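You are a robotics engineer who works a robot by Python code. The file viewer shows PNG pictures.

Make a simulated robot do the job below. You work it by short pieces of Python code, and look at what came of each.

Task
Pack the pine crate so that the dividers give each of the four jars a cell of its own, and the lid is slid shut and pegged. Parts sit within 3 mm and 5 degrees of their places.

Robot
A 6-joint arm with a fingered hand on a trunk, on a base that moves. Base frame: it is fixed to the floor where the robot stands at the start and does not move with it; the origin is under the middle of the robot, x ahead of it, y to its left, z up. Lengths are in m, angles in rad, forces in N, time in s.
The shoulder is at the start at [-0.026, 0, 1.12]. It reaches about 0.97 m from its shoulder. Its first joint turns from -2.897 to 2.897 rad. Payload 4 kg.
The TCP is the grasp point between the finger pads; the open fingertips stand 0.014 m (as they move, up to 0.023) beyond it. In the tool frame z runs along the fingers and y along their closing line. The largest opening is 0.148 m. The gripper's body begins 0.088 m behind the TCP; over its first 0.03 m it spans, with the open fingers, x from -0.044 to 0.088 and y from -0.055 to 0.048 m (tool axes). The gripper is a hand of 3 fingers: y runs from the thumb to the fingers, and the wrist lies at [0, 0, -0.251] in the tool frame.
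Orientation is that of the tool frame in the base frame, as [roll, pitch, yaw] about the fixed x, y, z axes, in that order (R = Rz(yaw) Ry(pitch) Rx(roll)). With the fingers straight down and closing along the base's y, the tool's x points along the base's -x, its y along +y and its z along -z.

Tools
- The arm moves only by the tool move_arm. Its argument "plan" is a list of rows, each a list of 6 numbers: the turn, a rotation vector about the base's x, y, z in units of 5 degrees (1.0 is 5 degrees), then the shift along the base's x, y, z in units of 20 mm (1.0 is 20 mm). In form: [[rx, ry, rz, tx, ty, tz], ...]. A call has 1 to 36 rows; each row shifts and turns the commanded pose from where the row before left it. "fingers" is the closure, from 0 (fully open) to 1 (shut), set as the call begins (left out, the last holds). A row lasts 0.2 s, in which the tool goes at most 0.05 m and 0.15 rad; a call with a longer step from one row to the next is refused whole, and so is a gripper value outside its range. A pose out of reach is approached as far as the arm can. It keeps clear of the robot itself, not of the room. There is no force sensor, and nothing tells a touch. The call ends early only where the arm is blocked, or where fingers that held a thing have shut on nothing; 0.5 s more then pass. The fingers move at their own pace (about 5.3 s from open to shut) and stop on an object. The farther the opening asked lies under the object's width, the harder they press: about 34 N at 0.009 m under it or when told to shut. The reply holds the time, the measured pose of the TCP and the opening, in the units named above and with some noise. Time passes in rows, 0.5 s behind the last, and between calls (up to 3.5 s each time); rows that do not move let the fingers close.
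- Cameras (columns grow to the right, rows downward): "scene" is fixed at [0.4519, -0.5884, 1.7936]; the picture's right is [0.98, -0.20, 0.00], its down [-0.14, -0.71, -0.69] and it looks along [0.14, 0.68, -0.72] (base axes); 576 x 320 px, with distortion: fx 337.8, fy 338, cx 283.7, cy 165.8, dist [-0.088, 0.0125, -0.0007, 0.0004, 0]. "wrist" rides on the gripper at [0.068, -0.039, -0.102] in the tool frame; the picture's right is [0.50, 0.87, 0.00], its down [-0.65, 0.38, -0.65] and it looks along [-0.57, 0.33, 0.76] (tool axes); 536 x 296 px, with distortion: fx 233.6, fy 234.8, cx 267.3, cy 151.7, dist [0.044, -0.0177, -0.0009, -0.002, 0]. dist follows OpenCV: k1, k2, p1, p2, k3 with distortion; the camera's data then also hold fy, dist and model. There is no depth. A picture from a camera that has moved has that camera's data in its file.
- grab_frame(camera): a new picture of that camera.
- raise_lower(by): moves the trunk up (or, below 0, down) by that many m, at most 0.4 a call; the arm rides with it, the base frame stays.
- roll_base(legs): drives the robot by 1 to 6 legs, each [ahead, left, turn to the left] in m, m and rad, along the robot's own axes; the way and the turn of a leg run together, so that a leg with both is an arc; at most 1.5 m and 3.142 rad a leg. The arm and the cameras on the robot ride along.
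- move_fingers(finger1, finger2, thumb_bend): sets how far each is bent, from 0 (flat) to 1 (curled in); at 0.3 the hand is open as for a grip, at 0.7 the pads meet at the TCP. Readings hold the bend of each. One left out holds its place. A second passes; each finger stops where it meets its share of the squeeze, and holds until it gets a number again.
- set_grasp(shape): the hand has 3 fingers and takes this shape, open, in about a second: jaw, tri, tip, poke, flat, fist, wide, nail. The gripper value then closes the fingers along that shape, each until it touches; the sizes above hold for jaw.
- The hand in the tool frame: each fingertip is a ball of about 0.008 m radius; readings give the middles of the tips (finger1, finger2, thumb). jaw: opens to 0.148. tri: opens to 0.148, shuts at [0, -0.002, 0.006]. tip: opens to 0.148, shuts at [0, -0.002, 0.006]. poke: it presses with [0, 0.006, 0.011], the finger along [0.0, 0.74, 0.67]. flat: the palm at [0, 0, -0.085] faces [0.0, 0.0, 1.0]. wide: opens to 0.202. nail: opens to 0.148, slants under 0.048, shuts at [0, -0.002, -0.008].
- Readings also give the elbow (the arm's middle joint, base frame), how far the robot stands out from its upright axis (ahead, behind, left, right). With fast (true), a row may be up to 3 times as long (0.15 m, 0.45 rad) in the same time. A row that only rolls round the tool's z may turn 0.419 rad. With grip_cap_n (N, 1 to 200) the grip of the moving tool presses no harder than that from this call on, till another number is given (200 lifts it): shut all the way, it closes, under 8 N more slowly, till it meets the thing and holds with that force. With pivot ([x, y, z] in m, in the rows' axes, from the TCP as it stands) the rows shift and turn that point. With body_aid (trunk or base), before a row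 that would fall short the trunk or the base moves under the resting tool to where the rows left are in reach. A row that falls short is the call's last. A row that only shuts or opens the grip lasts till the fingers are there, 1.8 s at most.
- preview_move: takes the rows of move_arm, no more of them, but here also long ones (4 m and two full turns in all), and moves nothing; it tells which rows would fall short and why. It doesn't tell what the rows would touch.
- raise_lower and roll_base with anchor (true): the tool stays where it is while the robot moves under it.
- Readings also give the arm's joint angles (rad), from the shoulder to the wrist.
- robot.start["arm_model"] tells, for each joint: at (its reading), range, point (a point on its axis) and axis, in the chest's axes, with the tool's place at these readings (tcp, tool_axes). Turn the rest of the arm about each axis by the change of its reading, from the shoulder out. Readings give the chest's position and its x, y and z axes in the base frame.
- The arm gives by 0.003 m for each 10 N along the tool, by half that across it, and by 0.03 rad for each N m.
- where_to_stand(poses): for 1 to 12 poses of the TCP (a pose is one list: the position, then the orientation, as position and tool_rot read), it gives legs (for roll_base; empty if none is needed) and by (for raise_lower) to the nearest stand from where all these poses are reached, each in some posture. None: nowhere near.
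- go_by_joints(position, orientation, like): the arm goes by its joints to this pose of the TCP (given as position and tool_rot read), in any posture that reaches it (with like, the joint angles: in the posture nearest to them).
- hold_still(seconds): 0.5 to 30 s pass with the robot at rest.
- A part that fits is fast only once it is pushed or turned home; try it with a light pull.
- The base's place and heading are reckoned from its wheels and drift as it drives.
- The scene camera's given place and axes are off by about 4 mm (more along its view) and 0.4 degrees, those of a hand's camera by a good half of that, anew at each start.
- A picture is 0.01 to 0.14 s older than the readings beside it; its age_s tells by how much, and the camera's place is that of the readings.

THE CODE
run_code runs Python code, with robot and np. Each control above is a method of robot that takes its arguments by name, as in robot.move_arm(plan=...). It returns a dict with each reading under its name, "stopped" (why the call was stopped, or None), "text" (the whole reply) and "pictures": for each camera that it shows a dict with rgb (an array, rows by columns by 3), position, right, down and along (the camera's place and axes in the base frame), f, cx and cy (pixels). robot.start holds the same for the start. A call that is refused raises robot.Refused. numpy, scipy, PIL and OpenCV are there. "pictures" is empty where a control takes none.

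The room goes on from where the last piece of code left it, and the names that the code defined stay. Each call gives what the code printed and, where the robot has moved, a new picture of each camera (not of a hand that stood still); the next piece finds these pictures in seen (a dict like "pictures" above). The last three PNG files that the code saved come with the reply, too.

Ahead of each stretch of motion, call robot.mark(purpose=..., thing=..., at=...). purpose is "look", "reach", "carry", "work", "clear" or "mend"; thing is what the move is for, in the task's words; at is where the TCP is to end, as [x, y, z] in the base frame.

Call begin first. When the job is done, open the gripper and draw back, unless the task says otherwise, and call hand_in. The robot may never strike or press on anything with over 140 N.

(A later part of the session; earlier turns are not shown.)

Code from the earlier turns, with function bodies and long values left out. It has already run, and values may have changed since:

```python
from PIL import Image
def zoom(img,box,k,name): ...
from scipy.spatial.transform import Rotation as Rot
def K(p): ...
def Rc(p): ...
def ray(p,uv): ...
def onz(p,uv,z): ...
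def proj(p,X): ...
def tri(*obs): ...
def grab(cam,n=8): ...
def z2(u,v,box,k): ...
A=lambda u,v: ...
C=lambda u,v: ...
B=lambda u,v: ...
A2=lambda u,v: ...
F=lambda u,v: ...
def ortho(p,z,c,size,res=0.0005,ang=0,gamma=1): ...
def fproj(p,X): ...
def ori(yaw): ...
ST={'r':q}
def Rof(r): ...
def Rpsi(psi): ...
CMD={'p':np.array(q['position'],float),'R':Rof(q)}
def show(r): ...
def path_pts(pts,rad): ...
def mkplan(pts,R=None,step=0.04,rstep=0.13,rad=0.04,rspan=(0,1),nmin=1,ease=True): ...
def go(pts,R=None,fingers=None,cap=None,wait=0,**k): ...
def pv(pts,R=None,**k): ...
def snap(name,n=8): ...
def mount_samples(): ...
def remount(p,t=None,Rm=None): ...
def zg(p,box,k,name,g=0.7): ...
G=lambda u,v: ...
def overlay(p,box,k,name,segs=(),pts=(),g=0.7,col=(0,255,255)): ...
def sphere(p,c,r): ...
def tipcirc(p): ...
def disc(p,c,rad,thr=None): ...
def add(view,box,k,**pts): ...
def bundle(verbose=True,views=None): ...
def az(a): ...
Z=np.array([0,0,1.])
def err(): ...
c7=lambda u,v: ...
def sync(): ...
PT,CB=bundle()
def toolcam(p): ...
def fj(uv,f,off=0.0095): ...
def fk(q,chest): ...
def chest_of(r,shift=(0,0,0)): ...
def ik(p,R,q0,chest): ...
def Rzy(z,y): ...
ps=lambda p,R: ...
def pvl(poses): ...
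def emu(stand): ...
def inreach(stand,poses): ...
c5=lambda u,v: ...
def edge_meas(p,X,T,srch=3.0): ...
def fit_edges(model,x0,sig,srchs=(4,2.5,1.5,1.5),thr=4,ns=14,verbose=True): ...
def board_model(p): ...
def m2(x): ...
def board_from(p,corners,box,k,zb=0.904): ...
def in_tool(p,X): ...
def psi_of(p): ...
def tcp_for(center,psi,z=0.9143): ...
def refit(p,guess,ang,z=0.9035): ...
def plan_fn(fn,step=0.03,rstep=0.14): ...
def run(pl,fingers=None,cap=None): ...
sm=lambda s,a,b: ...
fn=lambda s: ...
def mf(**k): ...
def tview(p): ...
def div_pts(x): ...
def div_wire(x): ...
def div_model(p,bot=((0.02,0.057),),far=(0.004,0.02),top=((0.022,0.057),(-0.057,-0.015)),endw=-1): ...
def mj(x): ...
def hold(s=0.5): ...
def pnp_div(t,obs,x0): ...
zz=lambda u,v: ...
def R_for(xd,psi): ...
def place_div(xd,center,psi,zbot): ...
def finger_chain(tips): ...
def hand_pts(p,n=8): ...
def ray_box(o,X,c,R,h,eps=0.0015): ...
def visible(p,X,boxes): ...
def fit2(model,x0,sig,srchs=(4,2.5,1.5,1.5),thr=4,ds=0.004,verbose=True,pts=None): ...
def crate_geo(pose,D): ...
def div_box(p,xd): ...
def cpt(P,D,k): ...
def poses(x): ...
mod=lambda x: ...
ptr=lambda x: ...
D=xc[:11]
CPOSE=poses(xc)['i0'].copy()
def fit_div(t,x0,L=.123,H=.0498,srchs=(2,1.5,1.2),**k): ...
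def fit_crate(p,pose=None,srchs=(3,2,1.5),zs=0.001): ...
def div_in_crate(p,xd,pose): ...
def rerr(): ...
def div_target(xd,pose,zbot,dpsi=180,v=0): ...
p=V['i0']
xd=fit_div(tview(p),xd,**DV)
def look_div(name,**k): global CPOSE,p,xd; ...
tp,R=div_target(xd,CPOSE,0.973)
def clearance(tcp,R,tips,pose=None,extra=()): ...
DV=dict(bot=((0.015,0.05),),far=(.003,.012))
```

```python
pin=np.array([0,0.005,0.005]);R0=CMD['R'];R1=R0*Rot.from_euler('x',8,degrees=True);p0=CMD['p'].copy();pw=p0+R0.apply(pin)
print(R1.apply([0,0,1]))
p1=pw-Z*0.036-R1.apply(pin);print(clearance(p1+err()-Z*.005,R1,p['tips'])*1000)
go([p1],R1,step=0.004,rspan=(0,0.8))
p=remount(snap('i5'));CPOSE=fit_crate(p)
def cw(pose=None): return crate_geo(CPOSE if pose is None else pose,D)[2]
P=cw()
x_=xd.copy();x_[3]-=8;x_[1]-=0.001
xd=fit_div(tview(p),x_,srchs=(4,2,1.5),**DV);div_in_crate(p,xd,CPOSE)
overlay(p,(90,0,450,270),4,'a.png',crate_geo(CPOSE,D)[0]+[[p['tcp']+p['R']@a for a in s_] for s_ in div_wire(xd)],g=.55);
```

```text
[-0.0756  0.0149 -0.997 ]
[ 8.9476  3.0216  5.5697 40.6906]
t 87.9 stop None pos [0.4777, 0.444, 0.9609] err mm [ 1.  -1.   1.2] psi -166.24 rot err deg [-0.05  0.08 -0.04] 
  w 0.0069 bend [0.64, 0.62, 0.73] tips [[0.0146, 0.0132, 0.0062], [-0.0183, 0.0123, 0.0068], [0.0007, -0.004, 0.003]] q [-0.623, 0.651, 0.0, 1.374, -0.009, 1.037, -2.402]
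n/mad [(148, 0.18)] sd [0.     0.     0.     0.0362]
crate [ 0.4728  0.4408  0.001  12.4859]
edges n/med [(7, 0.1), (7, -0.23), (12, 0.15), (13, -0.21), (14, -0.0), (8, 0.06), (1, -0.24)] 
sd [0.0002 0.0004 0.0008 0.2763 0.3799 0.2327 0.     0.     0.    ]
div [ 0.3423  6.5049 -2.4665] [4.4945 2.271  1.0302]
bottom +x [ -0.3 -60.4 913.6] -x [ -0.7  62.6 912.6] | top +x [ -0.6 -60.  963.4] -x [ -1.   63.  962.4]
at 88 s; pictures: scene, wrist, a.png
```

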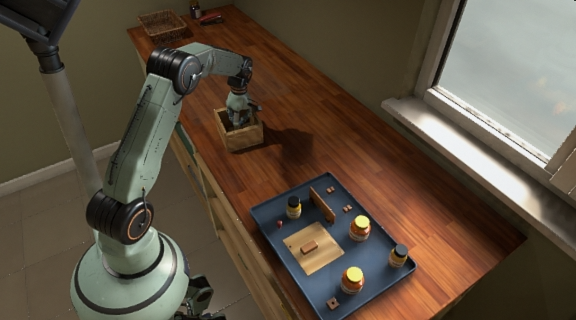

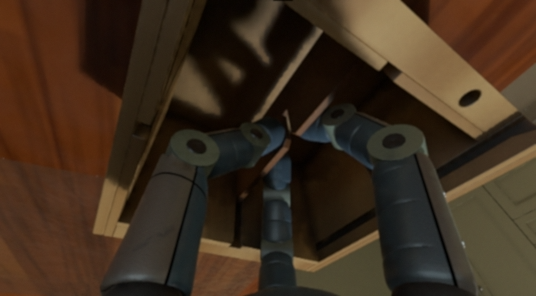

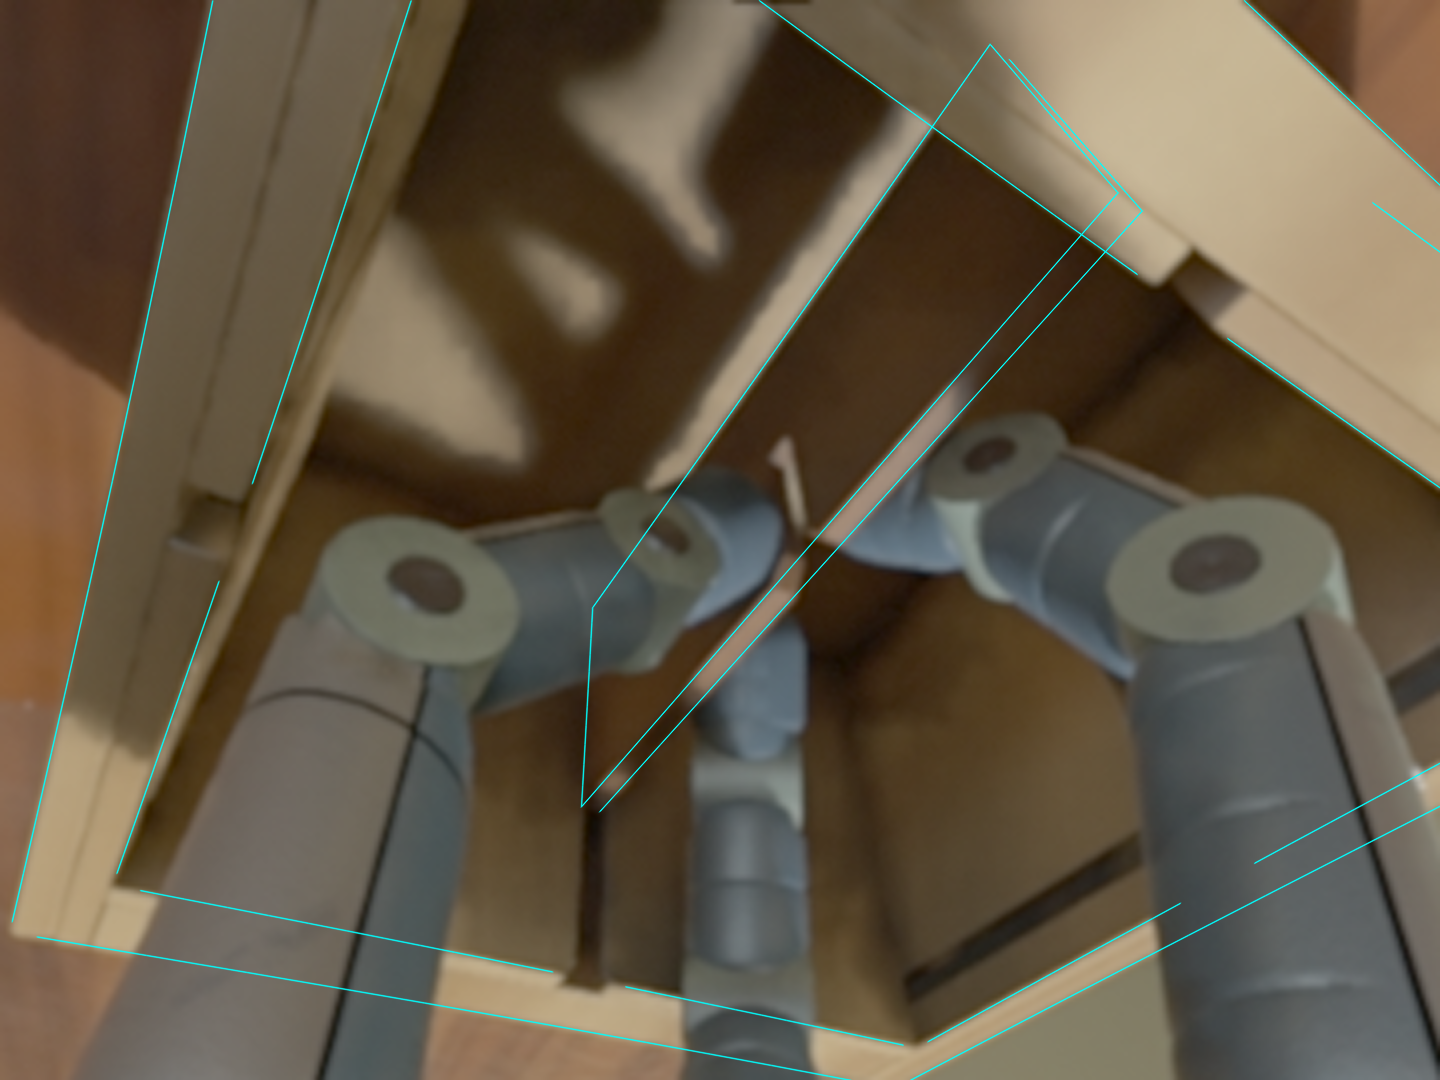

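```python
robot.mark(purpose='work',thing='divider with the slot up',at=[0.4777,0.444,0.955])
go([CMD['p']-Z*0.006],step=0.003)
p=remount(snap('i6'));CPOSE=fit_crate(p);xd=fit_div(tview(p),xd,srchs=(3,2,1.5),**DV);div_in_crate(p,xd,CPOSE)
robot.mark(purpose='clear',thing='divider with the slot up',at=[0.4777,0.444,1.04])
mf(finger1=0.625,finger2=0.625,thumb_bend=0.665)
p=remount(snap('i7'));CPOSE=fit_crate(p);xd=fit_div(tview(p),xd,srchs=(3,2,1.5),**DV);div_in_crate(p,xd,CPOSE)
overlay(p,(90,0,450,270),4,'a.png',crate_geo(CPOSE,D)[0]+[[p['tcp']+p['R']@a for a in s_] for s_ in div_wire(xd)],g=.55);
```

```text
t 88.6 stop None pos [0.4767, 0.4444, 0.9545] err mm [-0.  -0.6  0.8] psi -166.24 rot err deg [-0.06  0.14 -0.04] 
  w 0.0069 bend [0.64, 0.62, 0.73] tips [[0.0146, 0.0132, 0.0062], [-0.0183, 0.0123, 0.0068], [0.0007, -0.004, 0.003]] q [-0.623, 0.66, 0.0, 1.377, -0.009, 1.026, -2.402]
n/mad [(146, 0.19)] sd [0.     0.     0.     0.0376]
crate [ 0.4719  0.4412  0.0006 12.4903]
edges n/med [(8, 0.04), (7, -0.1), (11, 0.05), (12, -0.04), (8, 0.01), (10, 0.04), (0, None)] 
sd [0.0002 0.0011 0.002  0.5304 0.4105 0.2602 0.     0.     0.    ]
div [-0.0791  5.3846 -4.6116] [4.5461 2.0626 1.17  ]
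bottom +x [  0.7 -59.8 909.4] -x [  0.6  63.2 908.8] | top +x [  0.4 -59.6 959.2] -x [  0.3  63.4 958.6]
t 89.8 stop None pos [0.4769, 0.4441, 0.9541] err mm [ 0.2 -0.9  0.4] psi -166.31 rot err deg [-0.17  0.11 -0.1 ] 
  w 0.0185 bend [0.63, 0.62, 0.66] tips [[0.0156, 0.0143, 0.0066], [-0.0192, 0.013, 0.0053], [-0.0003, -0.0144, 0.0056]] q [-0.621, 0.66, 0.0, 1.379, -0.01, 1.023, -2.403]
n/mad [(123, 0.14)] sd [0.     0.     0.     0.0323]
crate [ 0.4731  0.4419  0.0006 11.9901]
edges n/med [(12, -0.16), (2, 0.35), (10, 0.04), (1, -0.28), (0, None), (11, 0.03), (9, -0.04)] 
sd [0.0002 0.0004 0.0007 2.7719 0.7791 0.5137 0.     0.     0.    ]
div [-0.9005  4.8779 -4.2144] [5.3    2.9413 0.7754]
bottom +x [  1.5 -60.6 909.6] -x [ -0.3  62.4 906.9] | top +x [  0.5 -59.5 959.4] -x [ -1.3  63.5 956.7]
at 90 s; pictures: scene, wrist, a.png
```

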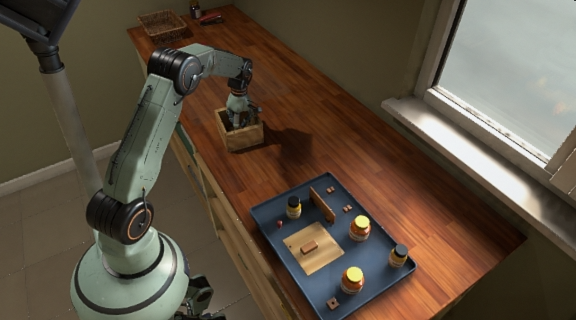

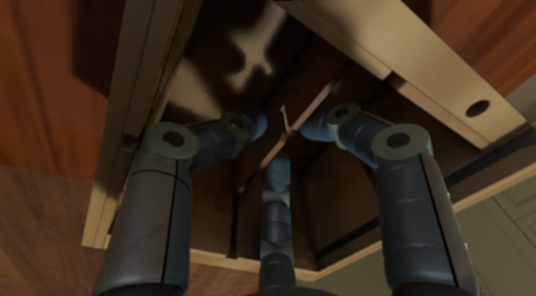

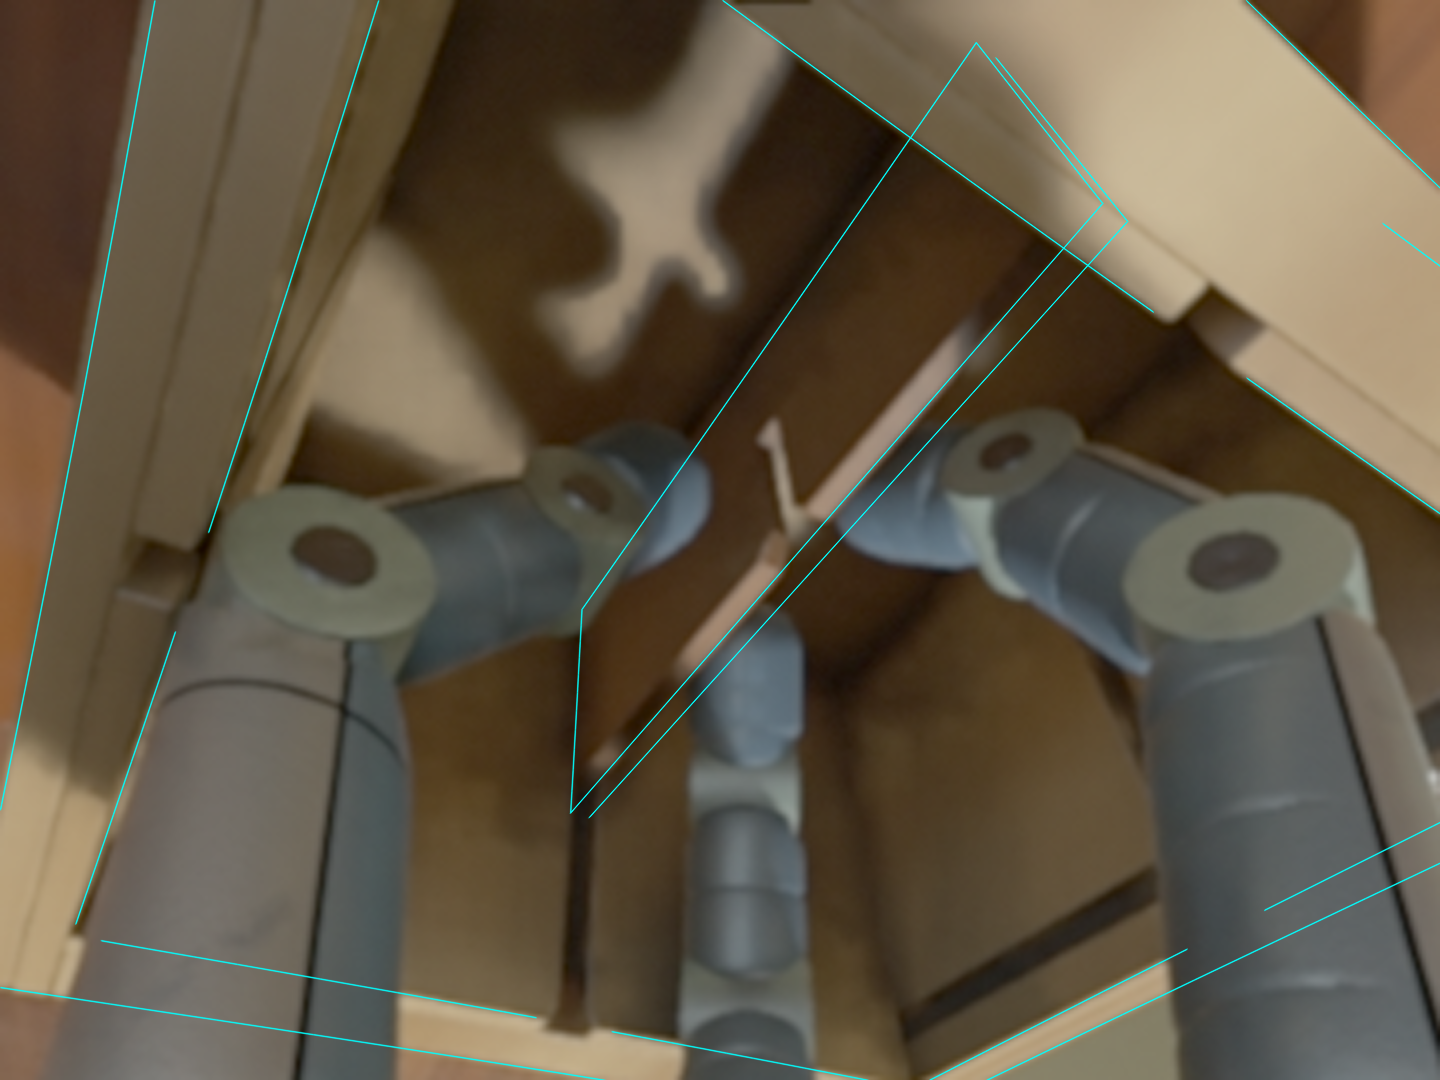

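```python
u=az(CPOSE[3]);p0=CMD['p'].copy()
go([p0-u*0.002+Z*0.015,p0-u*0.006+Z*0.085],Rpsi(185),step=0.015,rad=0.005,rspan=(0.6,1))
p=remount(snap('i8'));CPOSE=fit_crate(p,srchs=(4,3,2,1.5));P=cw()
def m(x):
    S=[]
    for s in(-1,1): S+=[(P(x[0]+s*.0018,.006,x[1]),P(x[0]+s*.0018,.05,x[1])),(P(x[0]+s*.0018,-.05,x[1]),P(x[0]+s*.0018,-.015,x[1]))]
    return [(p,S,crate_geo(CPOSE,D)[1])]
overlay(p,(120,0,420,200),5,'a.png',crate_geo(CPOSE,D)[0]+m([0,.956])[0][1],g=.6);zg(p,(120,0,420,200),5,'b.png',.6)
```

```text
t 91.8 stop None pos [0.4715, 0.443, 1.0413] err mm [ 0.6 -0.8  2.6] psi -174.80 rot err deg [ 0.12 -0.08  0.2 ] 
  w 0.0184 bend [0.62, 0.62, 0.66] tips [[0.019, 0.0107, 0.0063], [-0.0203, 0.0103, 0.0054], [0.0001, -0.016, 0.0065]] q [-0.674, 0.532, 0.0, 1.351, -0.094, 1.148, -2.171]
n/mad [(114, 0.13)] sd [0.     0.0001 0.0001 0.0622]
crate [ 0.474   0.4417  0.0025 12.1491]
at 92 s; pictures: scene, wrist, a.png, b.png
```

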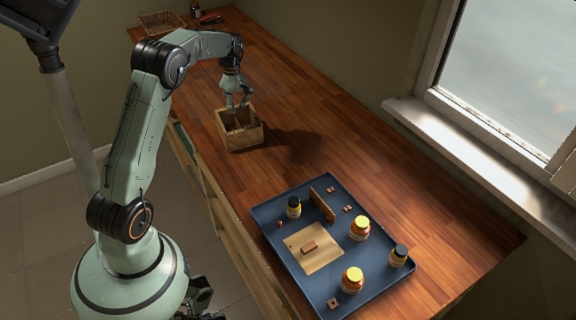

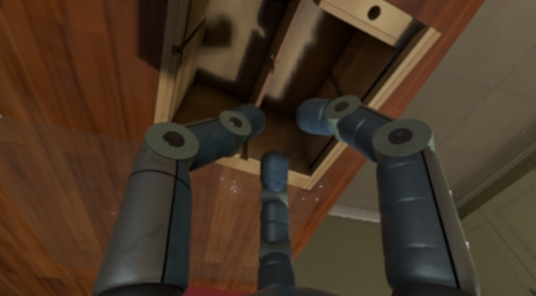

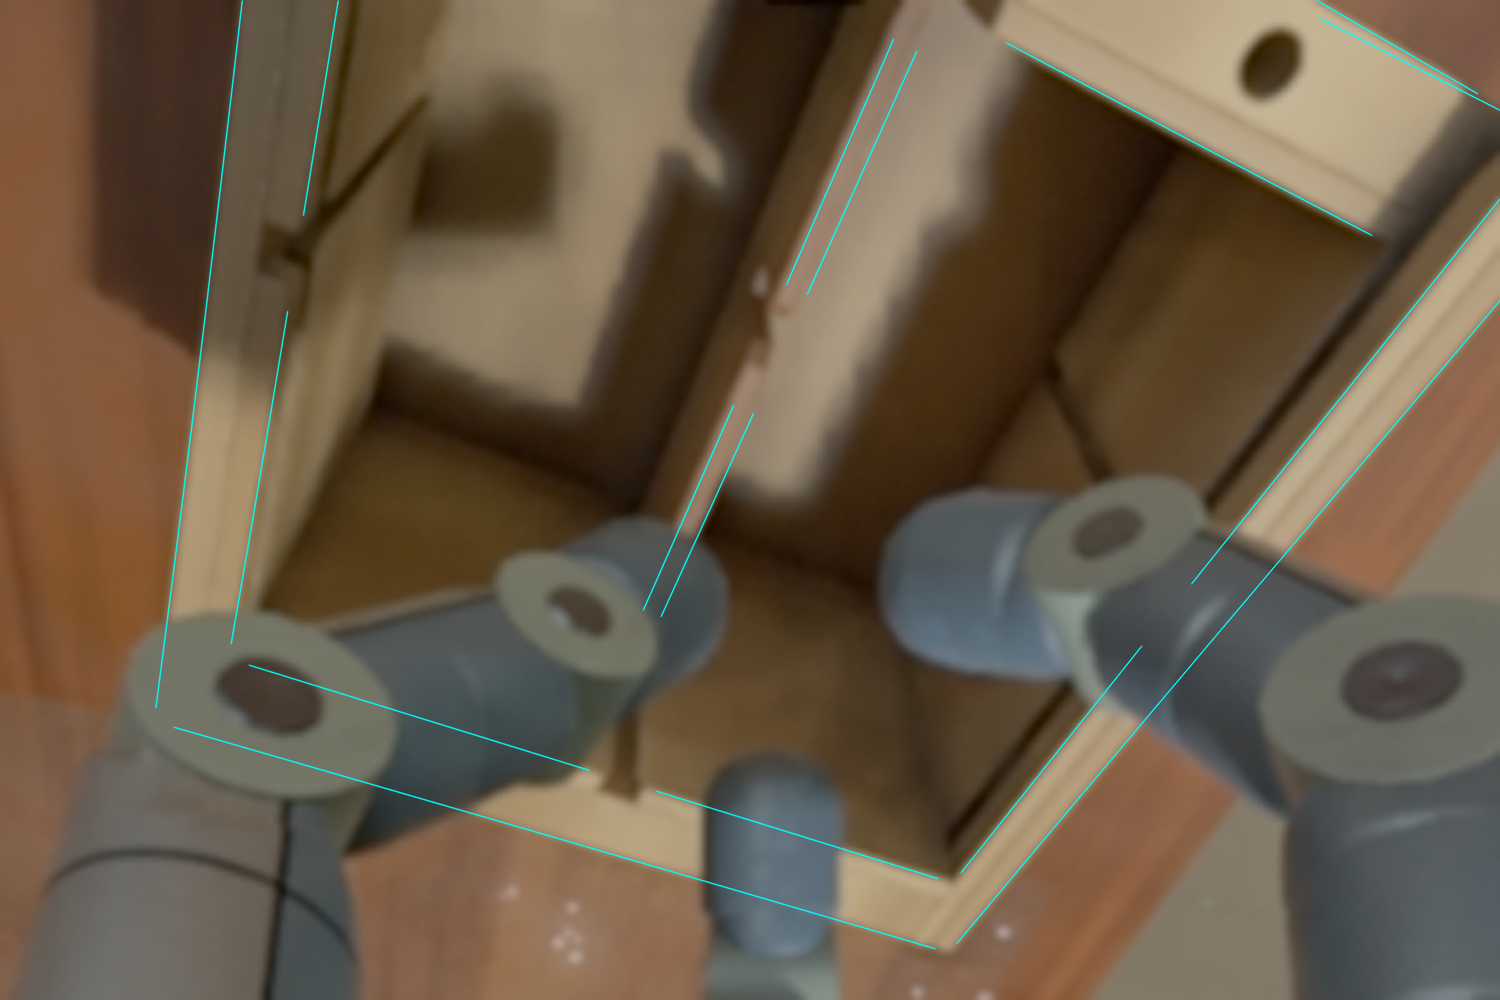

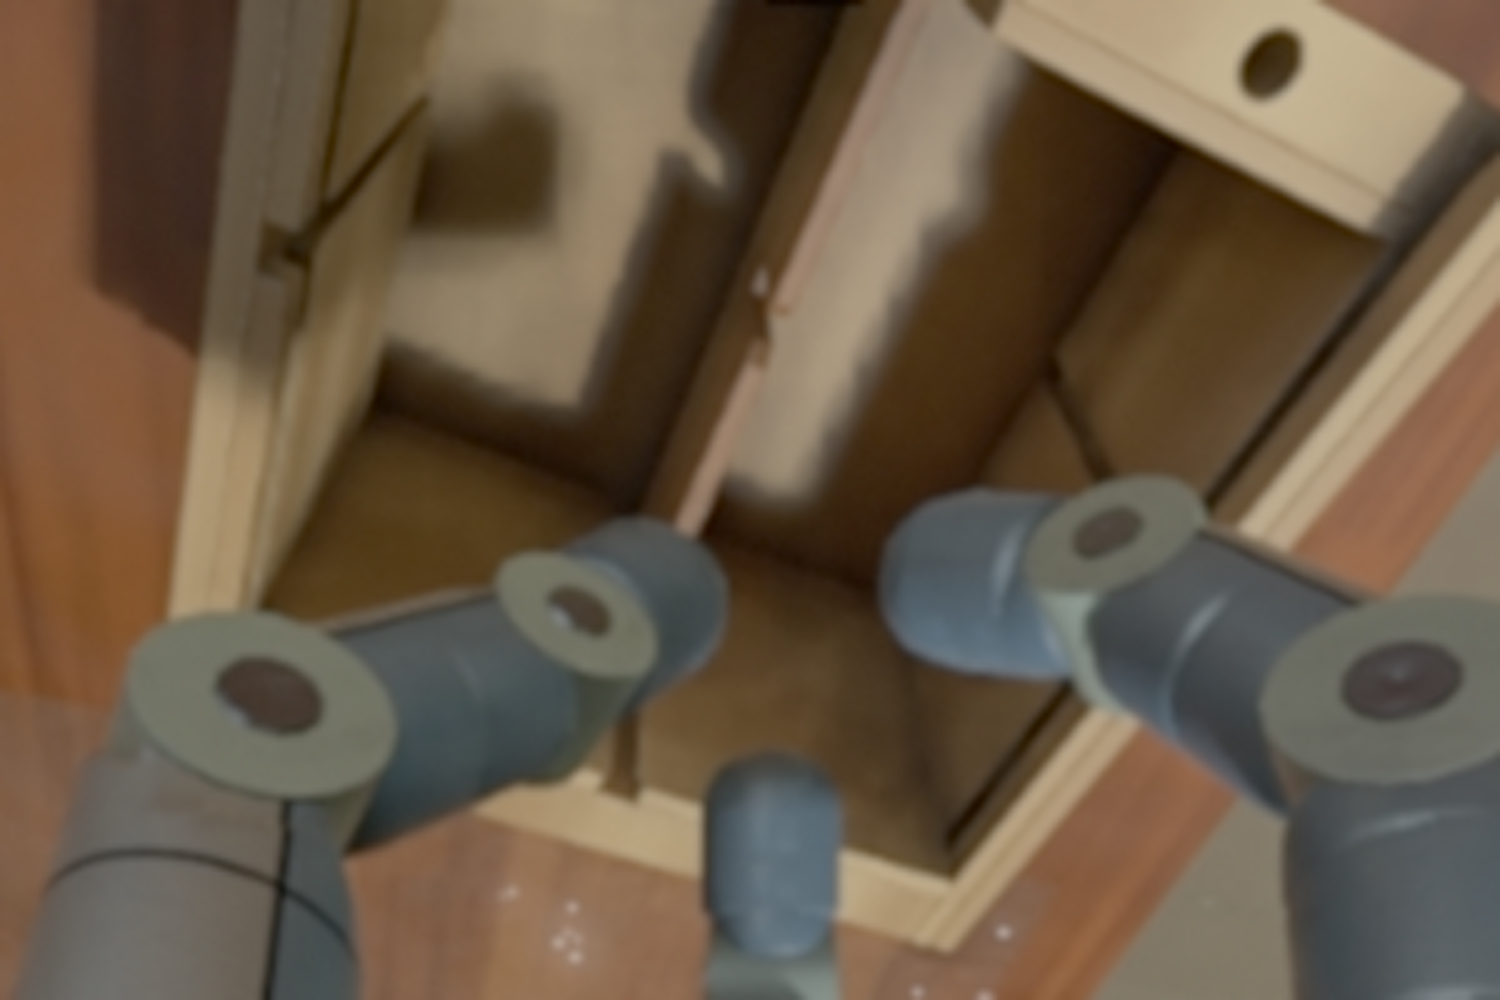

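```python
def snap(name,n=8):
    p=grab('wrist',n);r=ST['r'];p['tcp']=CMD['p'].copy();p['R']=CMD['R'].as_matrix();p['tips']=np.array(r['fingertips']);p['meas']=np.array(r['position']);V2[name]=p;return remount(p)
V2={}
CPOSE=np.array([.4734,.4425,0,11.95])
def old2new(X): return np.array([.4718,.4422,0])+Rot.from_euler('z',0.5,degrees=True).apply(np.array(X)-[.4765,.4389,0])+Z*0.0012
PN={k:old2new(v) for k,v in PT.items()}
mid=(PN['Lf']+PN['Ln'])/2;tgt=np.r_[mid[:2],0.985]
robot.mark(purpose='reach',thing='divider with the slot down',at=[float(mid[0]),float(mid[1]),0.945])
way=[[0.58,0.25,1.05],tgt+[-.012,.03,.04],tgt]
go(way,Rpsi(20.8),fingers=0.78,step=0.04,rstep=0.148,rspan=(0,0.95))
p=snap('l0');overlay(p,(0,0,420,260),3.5,'a.png',tipcirc(p),[PN[k] for k in('Lf','Ln','lc3','lc4','lc2','jB','jA')]);
Image.fromarray(ortho(p,0.952,mid[:2],(0.16,0.16),0.00016,np.radians(20.8),0.7)).save('b.png')
```

```text
t 96.9 stop None pos [0.6972, 0.028, 0.9854] err mm [ 0.4 -1.2  0.4] psi 21.04 rot err deg [ 0.01 -0.03  0.24] 
  w 0.0328 bend [0.61, 0.62, 0.61] tips [[0.021, 0.0119, 0.0054], [-0.02, 0.0119, 0.0061], [0.0, -0.0245, 0.0057]] q [0.223, 0.473, 0.0, 1.583, 0.038, 0.949, -0.257]
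at 97 s; pictures: scene, wrist, a.png, b.png
```

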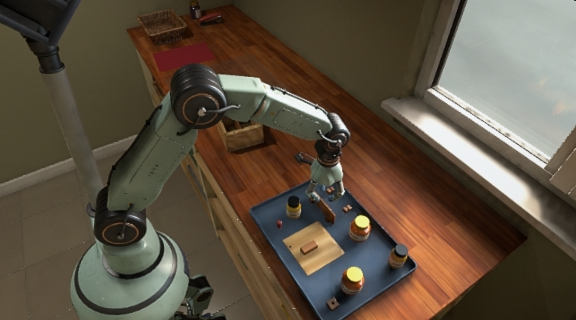

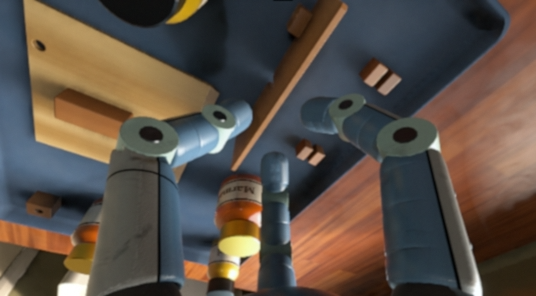

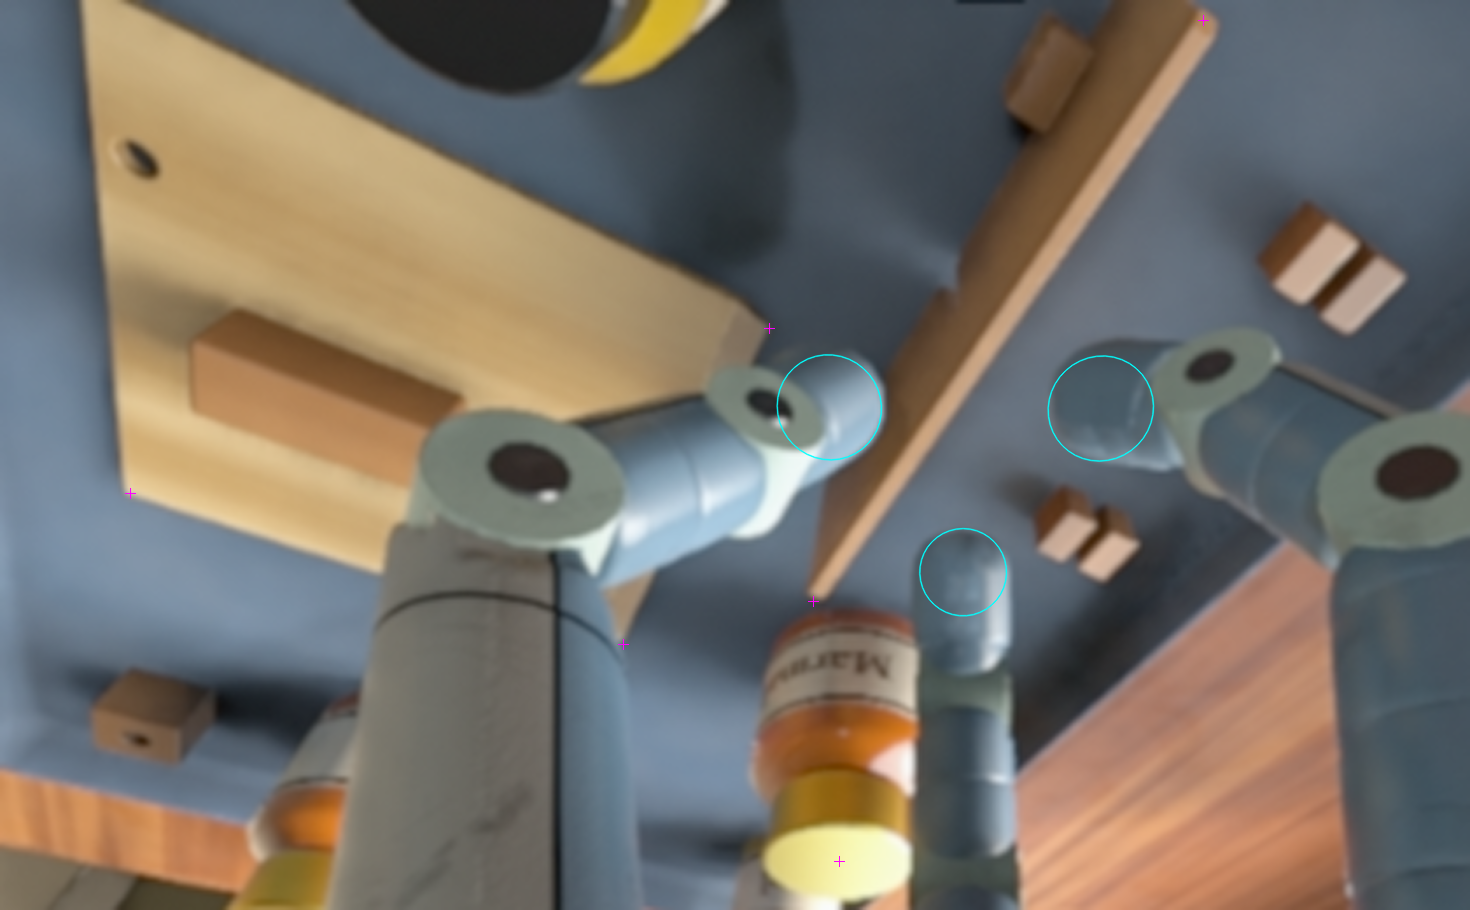

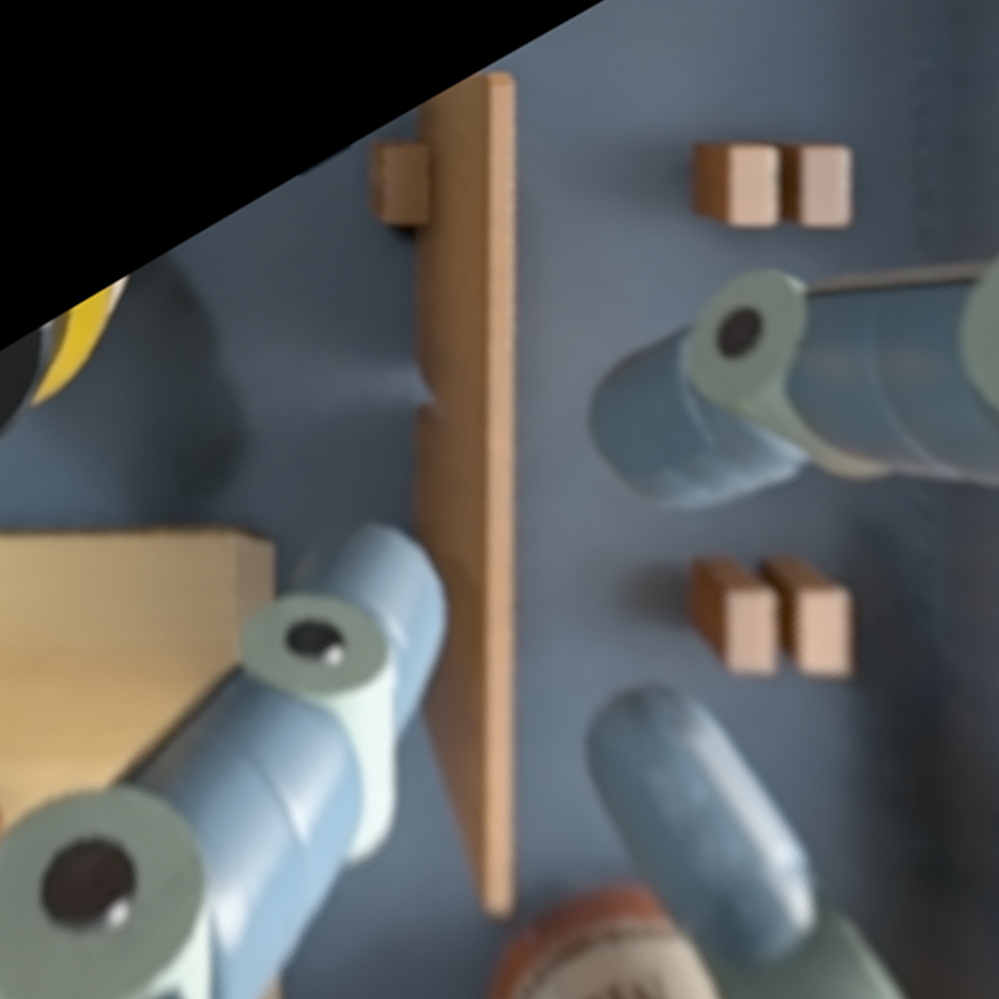

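```python
g=np.r_[mid[:2],0.945]-az(20.6)*0.0008
go([g],Rpsi(20.6),step=0.012)
p=snap('l1');t=tview(p)
DV=dict(bot=((0.015,0.062),),far=(.004,.02),top=((0.02,0.062),(-0.062,-0.015)))
xl=fit_div(t,[0,0.0008,-0.007,0,0,0,0,0,0],L=.135,srchs=(3,2,1.5,1.2),**DV)
mf(finger1=0.65,finger2=0.65,thumb_bend=0.715)
hold(1.0)
p=snap('l2');t=tview(p)
xl=fit_div(t,xl,L=.135,srchs=(3,2,1.5,1.2),**DV)
overlay(t,(170,0,400,230),5,'a.png',div_wire(xl)+tipcirc(t),[div_pts(xl)(0,-1,0.025)]);
```

```text
t 98.5 stop None pos [0.6966, 0.0282, 0.9457] err mm [ 0.5 -0.7  0.7] psi 20.52 rot err deg [-0.   -0.16 -0.08] 
  w 0.0328 bend [0.61, 0.62, 0.61] tips [[0.021, 0.0119, 0.0054], [-0.02, 0.0119, 0.0061], [0.0, -0.0245, 0.0057]] q [0.218, 0.527, 0.0, 1.621, 0.038, 0.859, -0.248]
edges n/med [(14, 0.14), (14, -0.15), (14, 0.16), (14, -0.09), (9, 0.02), (14, -0.0), (12, -0.03)] 
sd [0.0001 0.0002 0.0004 0.1816 0.2118 0.1142 0.     0.     0.    ]
div [-1.0888  1.5488 -8.4478] [ 0.0843  0.206  -0.2697]
t 99.8 stop None pos [0.6967, 0.0279, 0.9457] err mm [ 0.6 -1.   0.7] psi 20.52 rot err deg [ 0.04 -0.27 -0.08] 
  w 0.0135 bend [0.65, 0.65, 0.68] tips [[0.0145, 0.0091, 0.0056], [-0.0148, 0.0089, 0.0067], [0.0, -0.0152, 0.0066]] q [0.218, 0.527, 0.0, 1.621, 0.04, 0.857, -0.248]
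t 100.8 stop None pos [0.6967, 0.0279, 0.9457] err mm [ 0.6 -1.   0.7] psi 20.52 rot err deg [ 0.04 -0.27 -0.08] 
  w 0.0073 bend [0.65, 0.65, 0.7] tips [[0.0147, 0.0102, 0.0061], [-0.0148, 0.0098, 0.0057], [-0.0001, -0.007, 0.0066]] q [0.218, 0.527, 0.0, 1.621, 0.04, 0.857, -0.248]
edges n/med [(14, 0.09), (14, -0.11), (14, 0.2), (14, -0.1), (9, 0.02), (14, 0.0), (12, -0.09)] 
sd [0.0001 0.0002 0.0004 0.1819 0.2166 0.1167 0.     0.     0.    ]
div [-0.5953  1.1806 -8.7132] [ 0.5621 -0.0702 -0.2543]
at 101 s; pictures: scene, wrist, a.png
```

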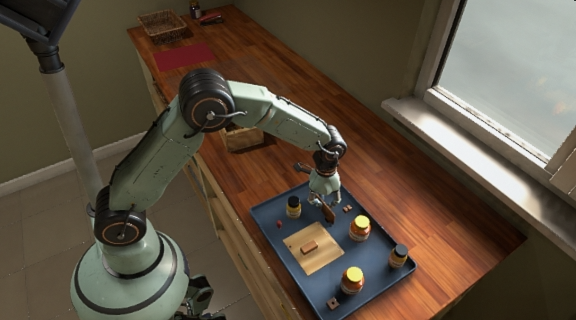

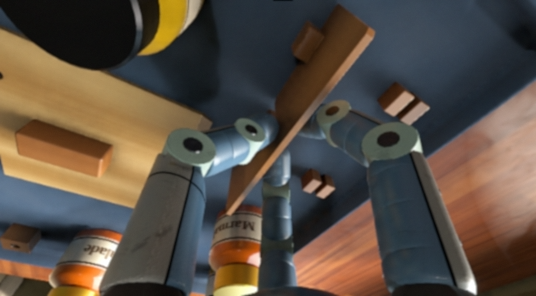

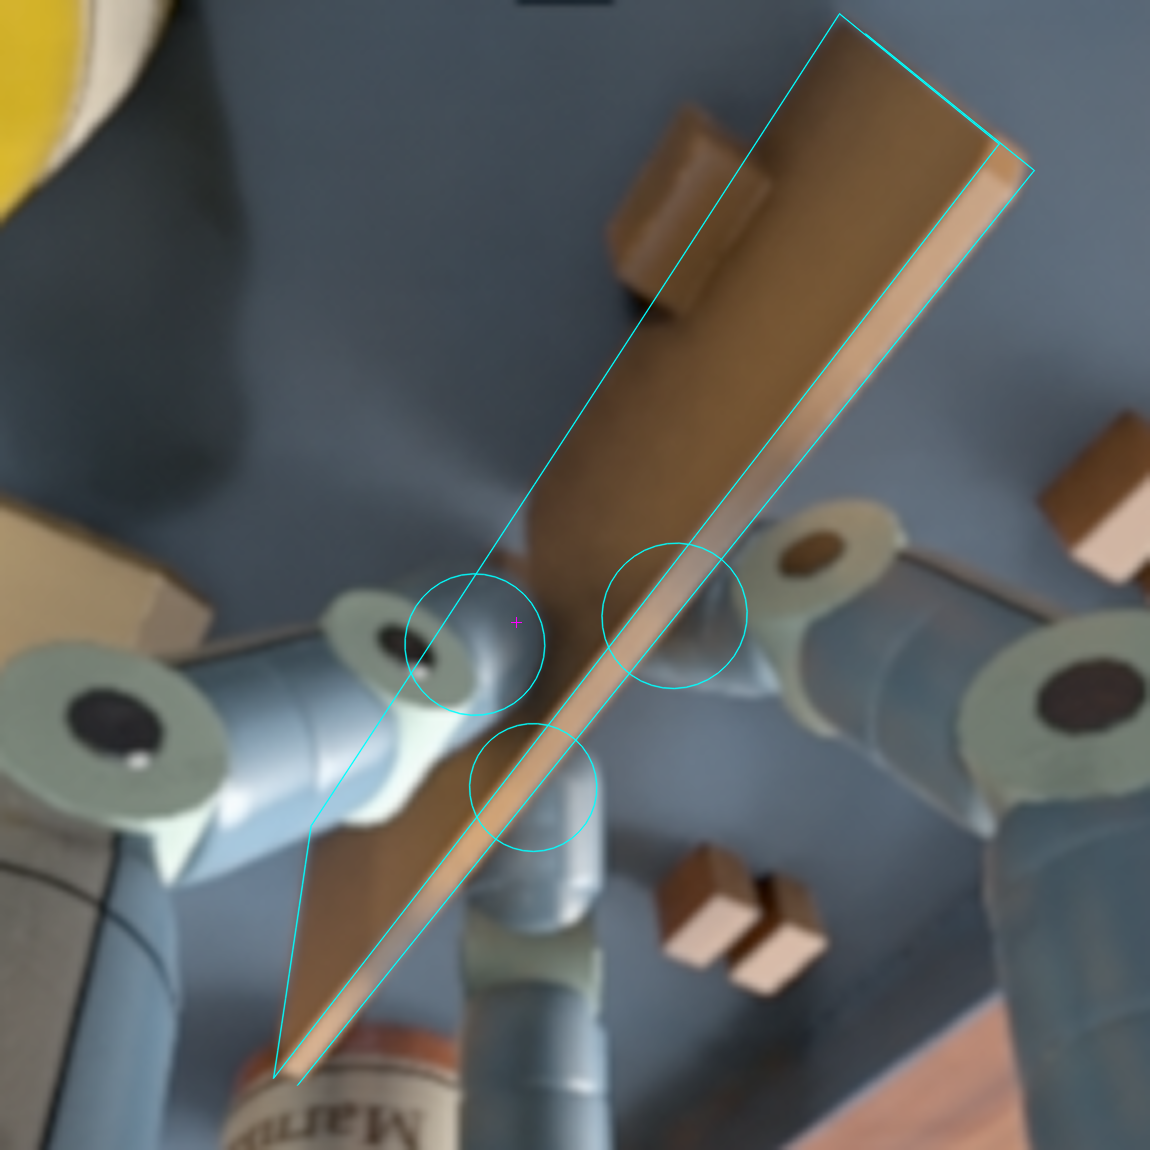

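```python
robot.mark(purpose='carry',thing='divider with the slot down',at=[0.4745,0.437,0.95])
go([CMD['p']+Z*0.02],step=0.007)
p=snap('l3');t=tview(p)
xl=fit_div(t,xl,L=.135,srchs=(3,2,1.5,1.2),**DV)
overlay(t,(170,0,400,230),5,'a.png',div_wire(xl)+tipcirc(t),[div_pts(xl)(0,-1,0.025)]);
```

```text
t 101.9 stop None pos [0.6958, 0.0265, 0.9658] err mm [-0.3 -2.4  0.8] psi 20.52 rot err deg [ 0.04 -0.27 -0.08] 
  w 0.0072 bend [0.65, 0.65, 0.7] tips [[0.0155, 0.0081, 0.0071], [-0.015, 0.0097, 0.0061], [-0.0001, -0.007, 0.0066]] q [0.22, 0.497, 0.0, 1.602, 0.038, 0.904, -0.248]
edges n/med [(14, 0.11), (13, -0.2), (14, 0.11), (14, -0.11), (13, -0.01), (14, 0.02), (12, -0.08)] 
sd [0.0001 0.0002 0.0004 0.1718 0.218  0.1205 0.     0.     0.    ]
div [-0.2793  1.0385 -8.1475] [ 1.098  -1.3867  0.5924]
at 102 s; pictures: scene, wrist, a.png
```

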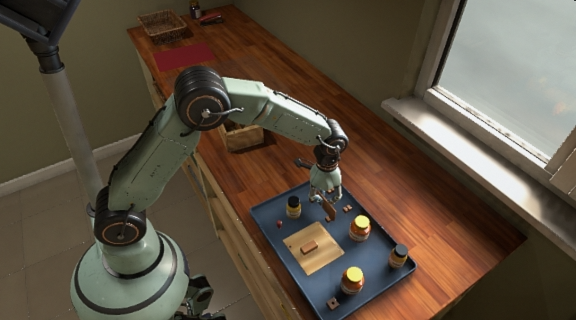

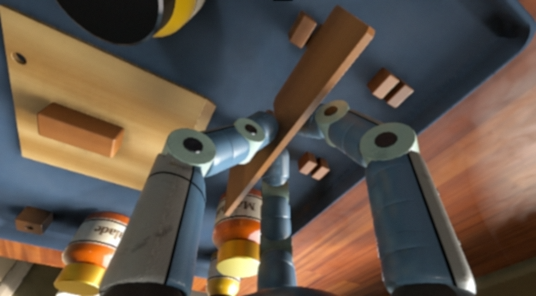

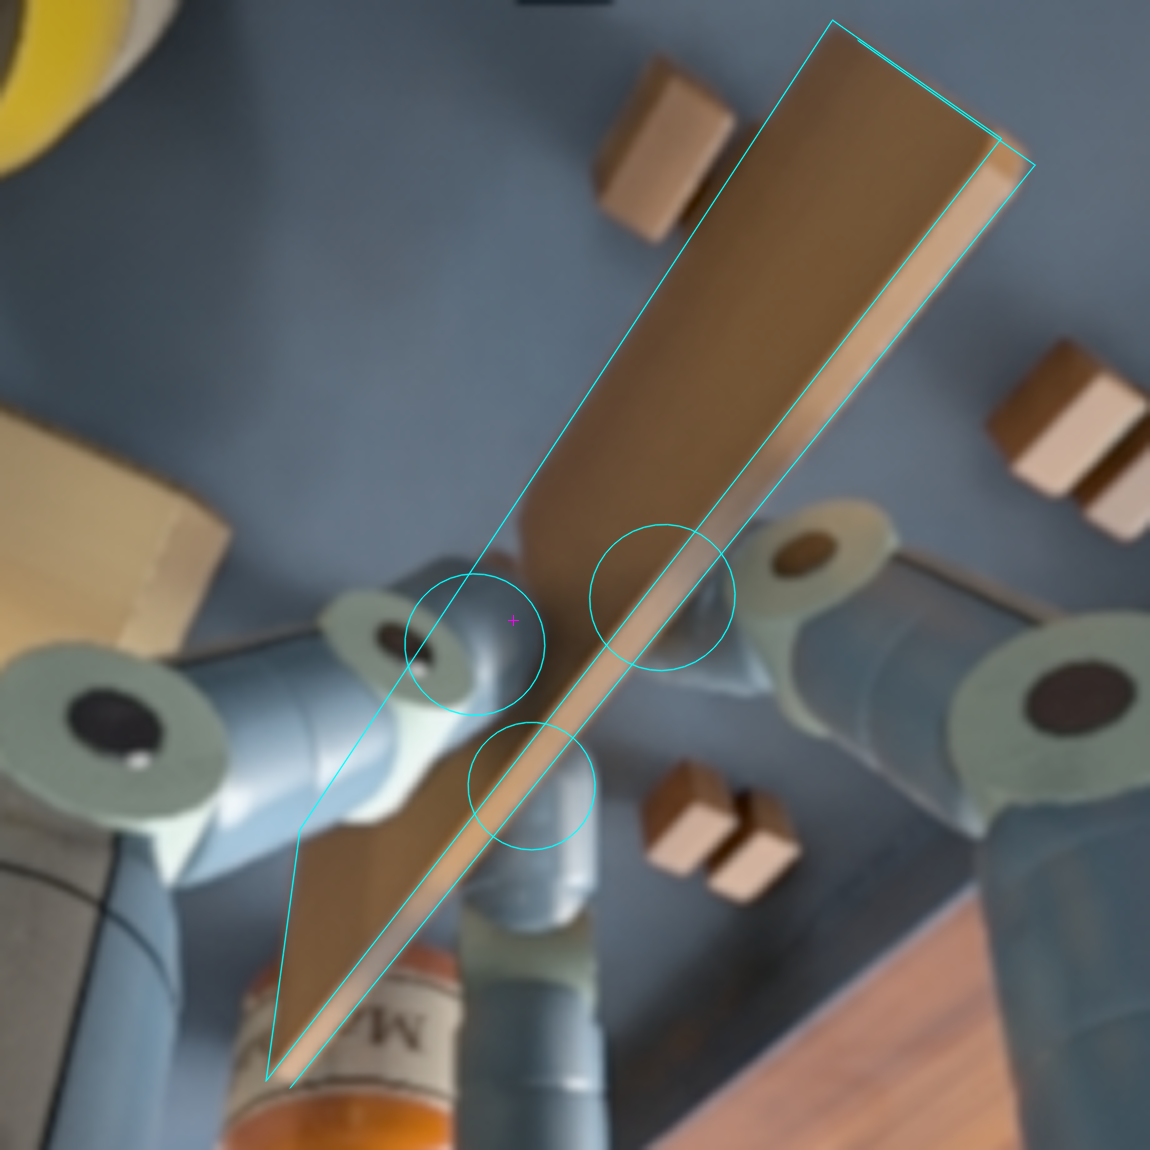

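```python
xd=xl;VG=-0.0056
tp,R=div_target(xd,CPOSE,1.003,dpsi=90,v=VG);p0=CMD['p'].copy()
way=[p0+[-.01,.04,0.07],tp+[.04,-.08,.02],tp]
go(way,R,step=0.022,rad=0.04,rspan=(0.12,0.9))
look_div('l4',srchs=(3,2,1.5,1.2))
```

```text
t 107.3 stop None pos [0.4741, 0.4357, 1.0443] err mm [-0.2 -0.4 -0.3] psi 102.27 rot err deg [ 0.25 -0.24 -0.26] 
  w 0.0072 bend [0.65, 0.65, 0.7] tips [[0.0155, 0.0081, 0.0071], [-0.015, 0.0097, 0.0061], [-0.0001, -0.007, 0.0066]] q [-0.651, 0.513, 0.0, 1.368, -0.059, 1.148, -0.761]
edges n/med [(14, 0.3), (14, -0.3), (14, -0.51), (14, 0.64), (12, 0.0), (14, 0.02), (14, 0.0)] 
sd [0.0001 0.0002 0.0005 0.1842 0.2135 0.1392 0.     0.     0.    ]
div [-0.2369  0.8919 -8.8517] [ 1.7254 -1.2988  0.5443]
n/mad [(112, 0.1)] sd [0.0001 0.     0.0001 0.0576]
crate [ 0.4743  0.4419  0.0006 12.3861]
bottom +x [ -68.4   -5.1 1003.2] -x [  66.6   -6.  1003. ] | top +x [ -68.3   -4.5 1053. ] -x [  66.7   -5.4 1052.8]
at 107 s; pictures: scene, wrist, a.png, b.png
```

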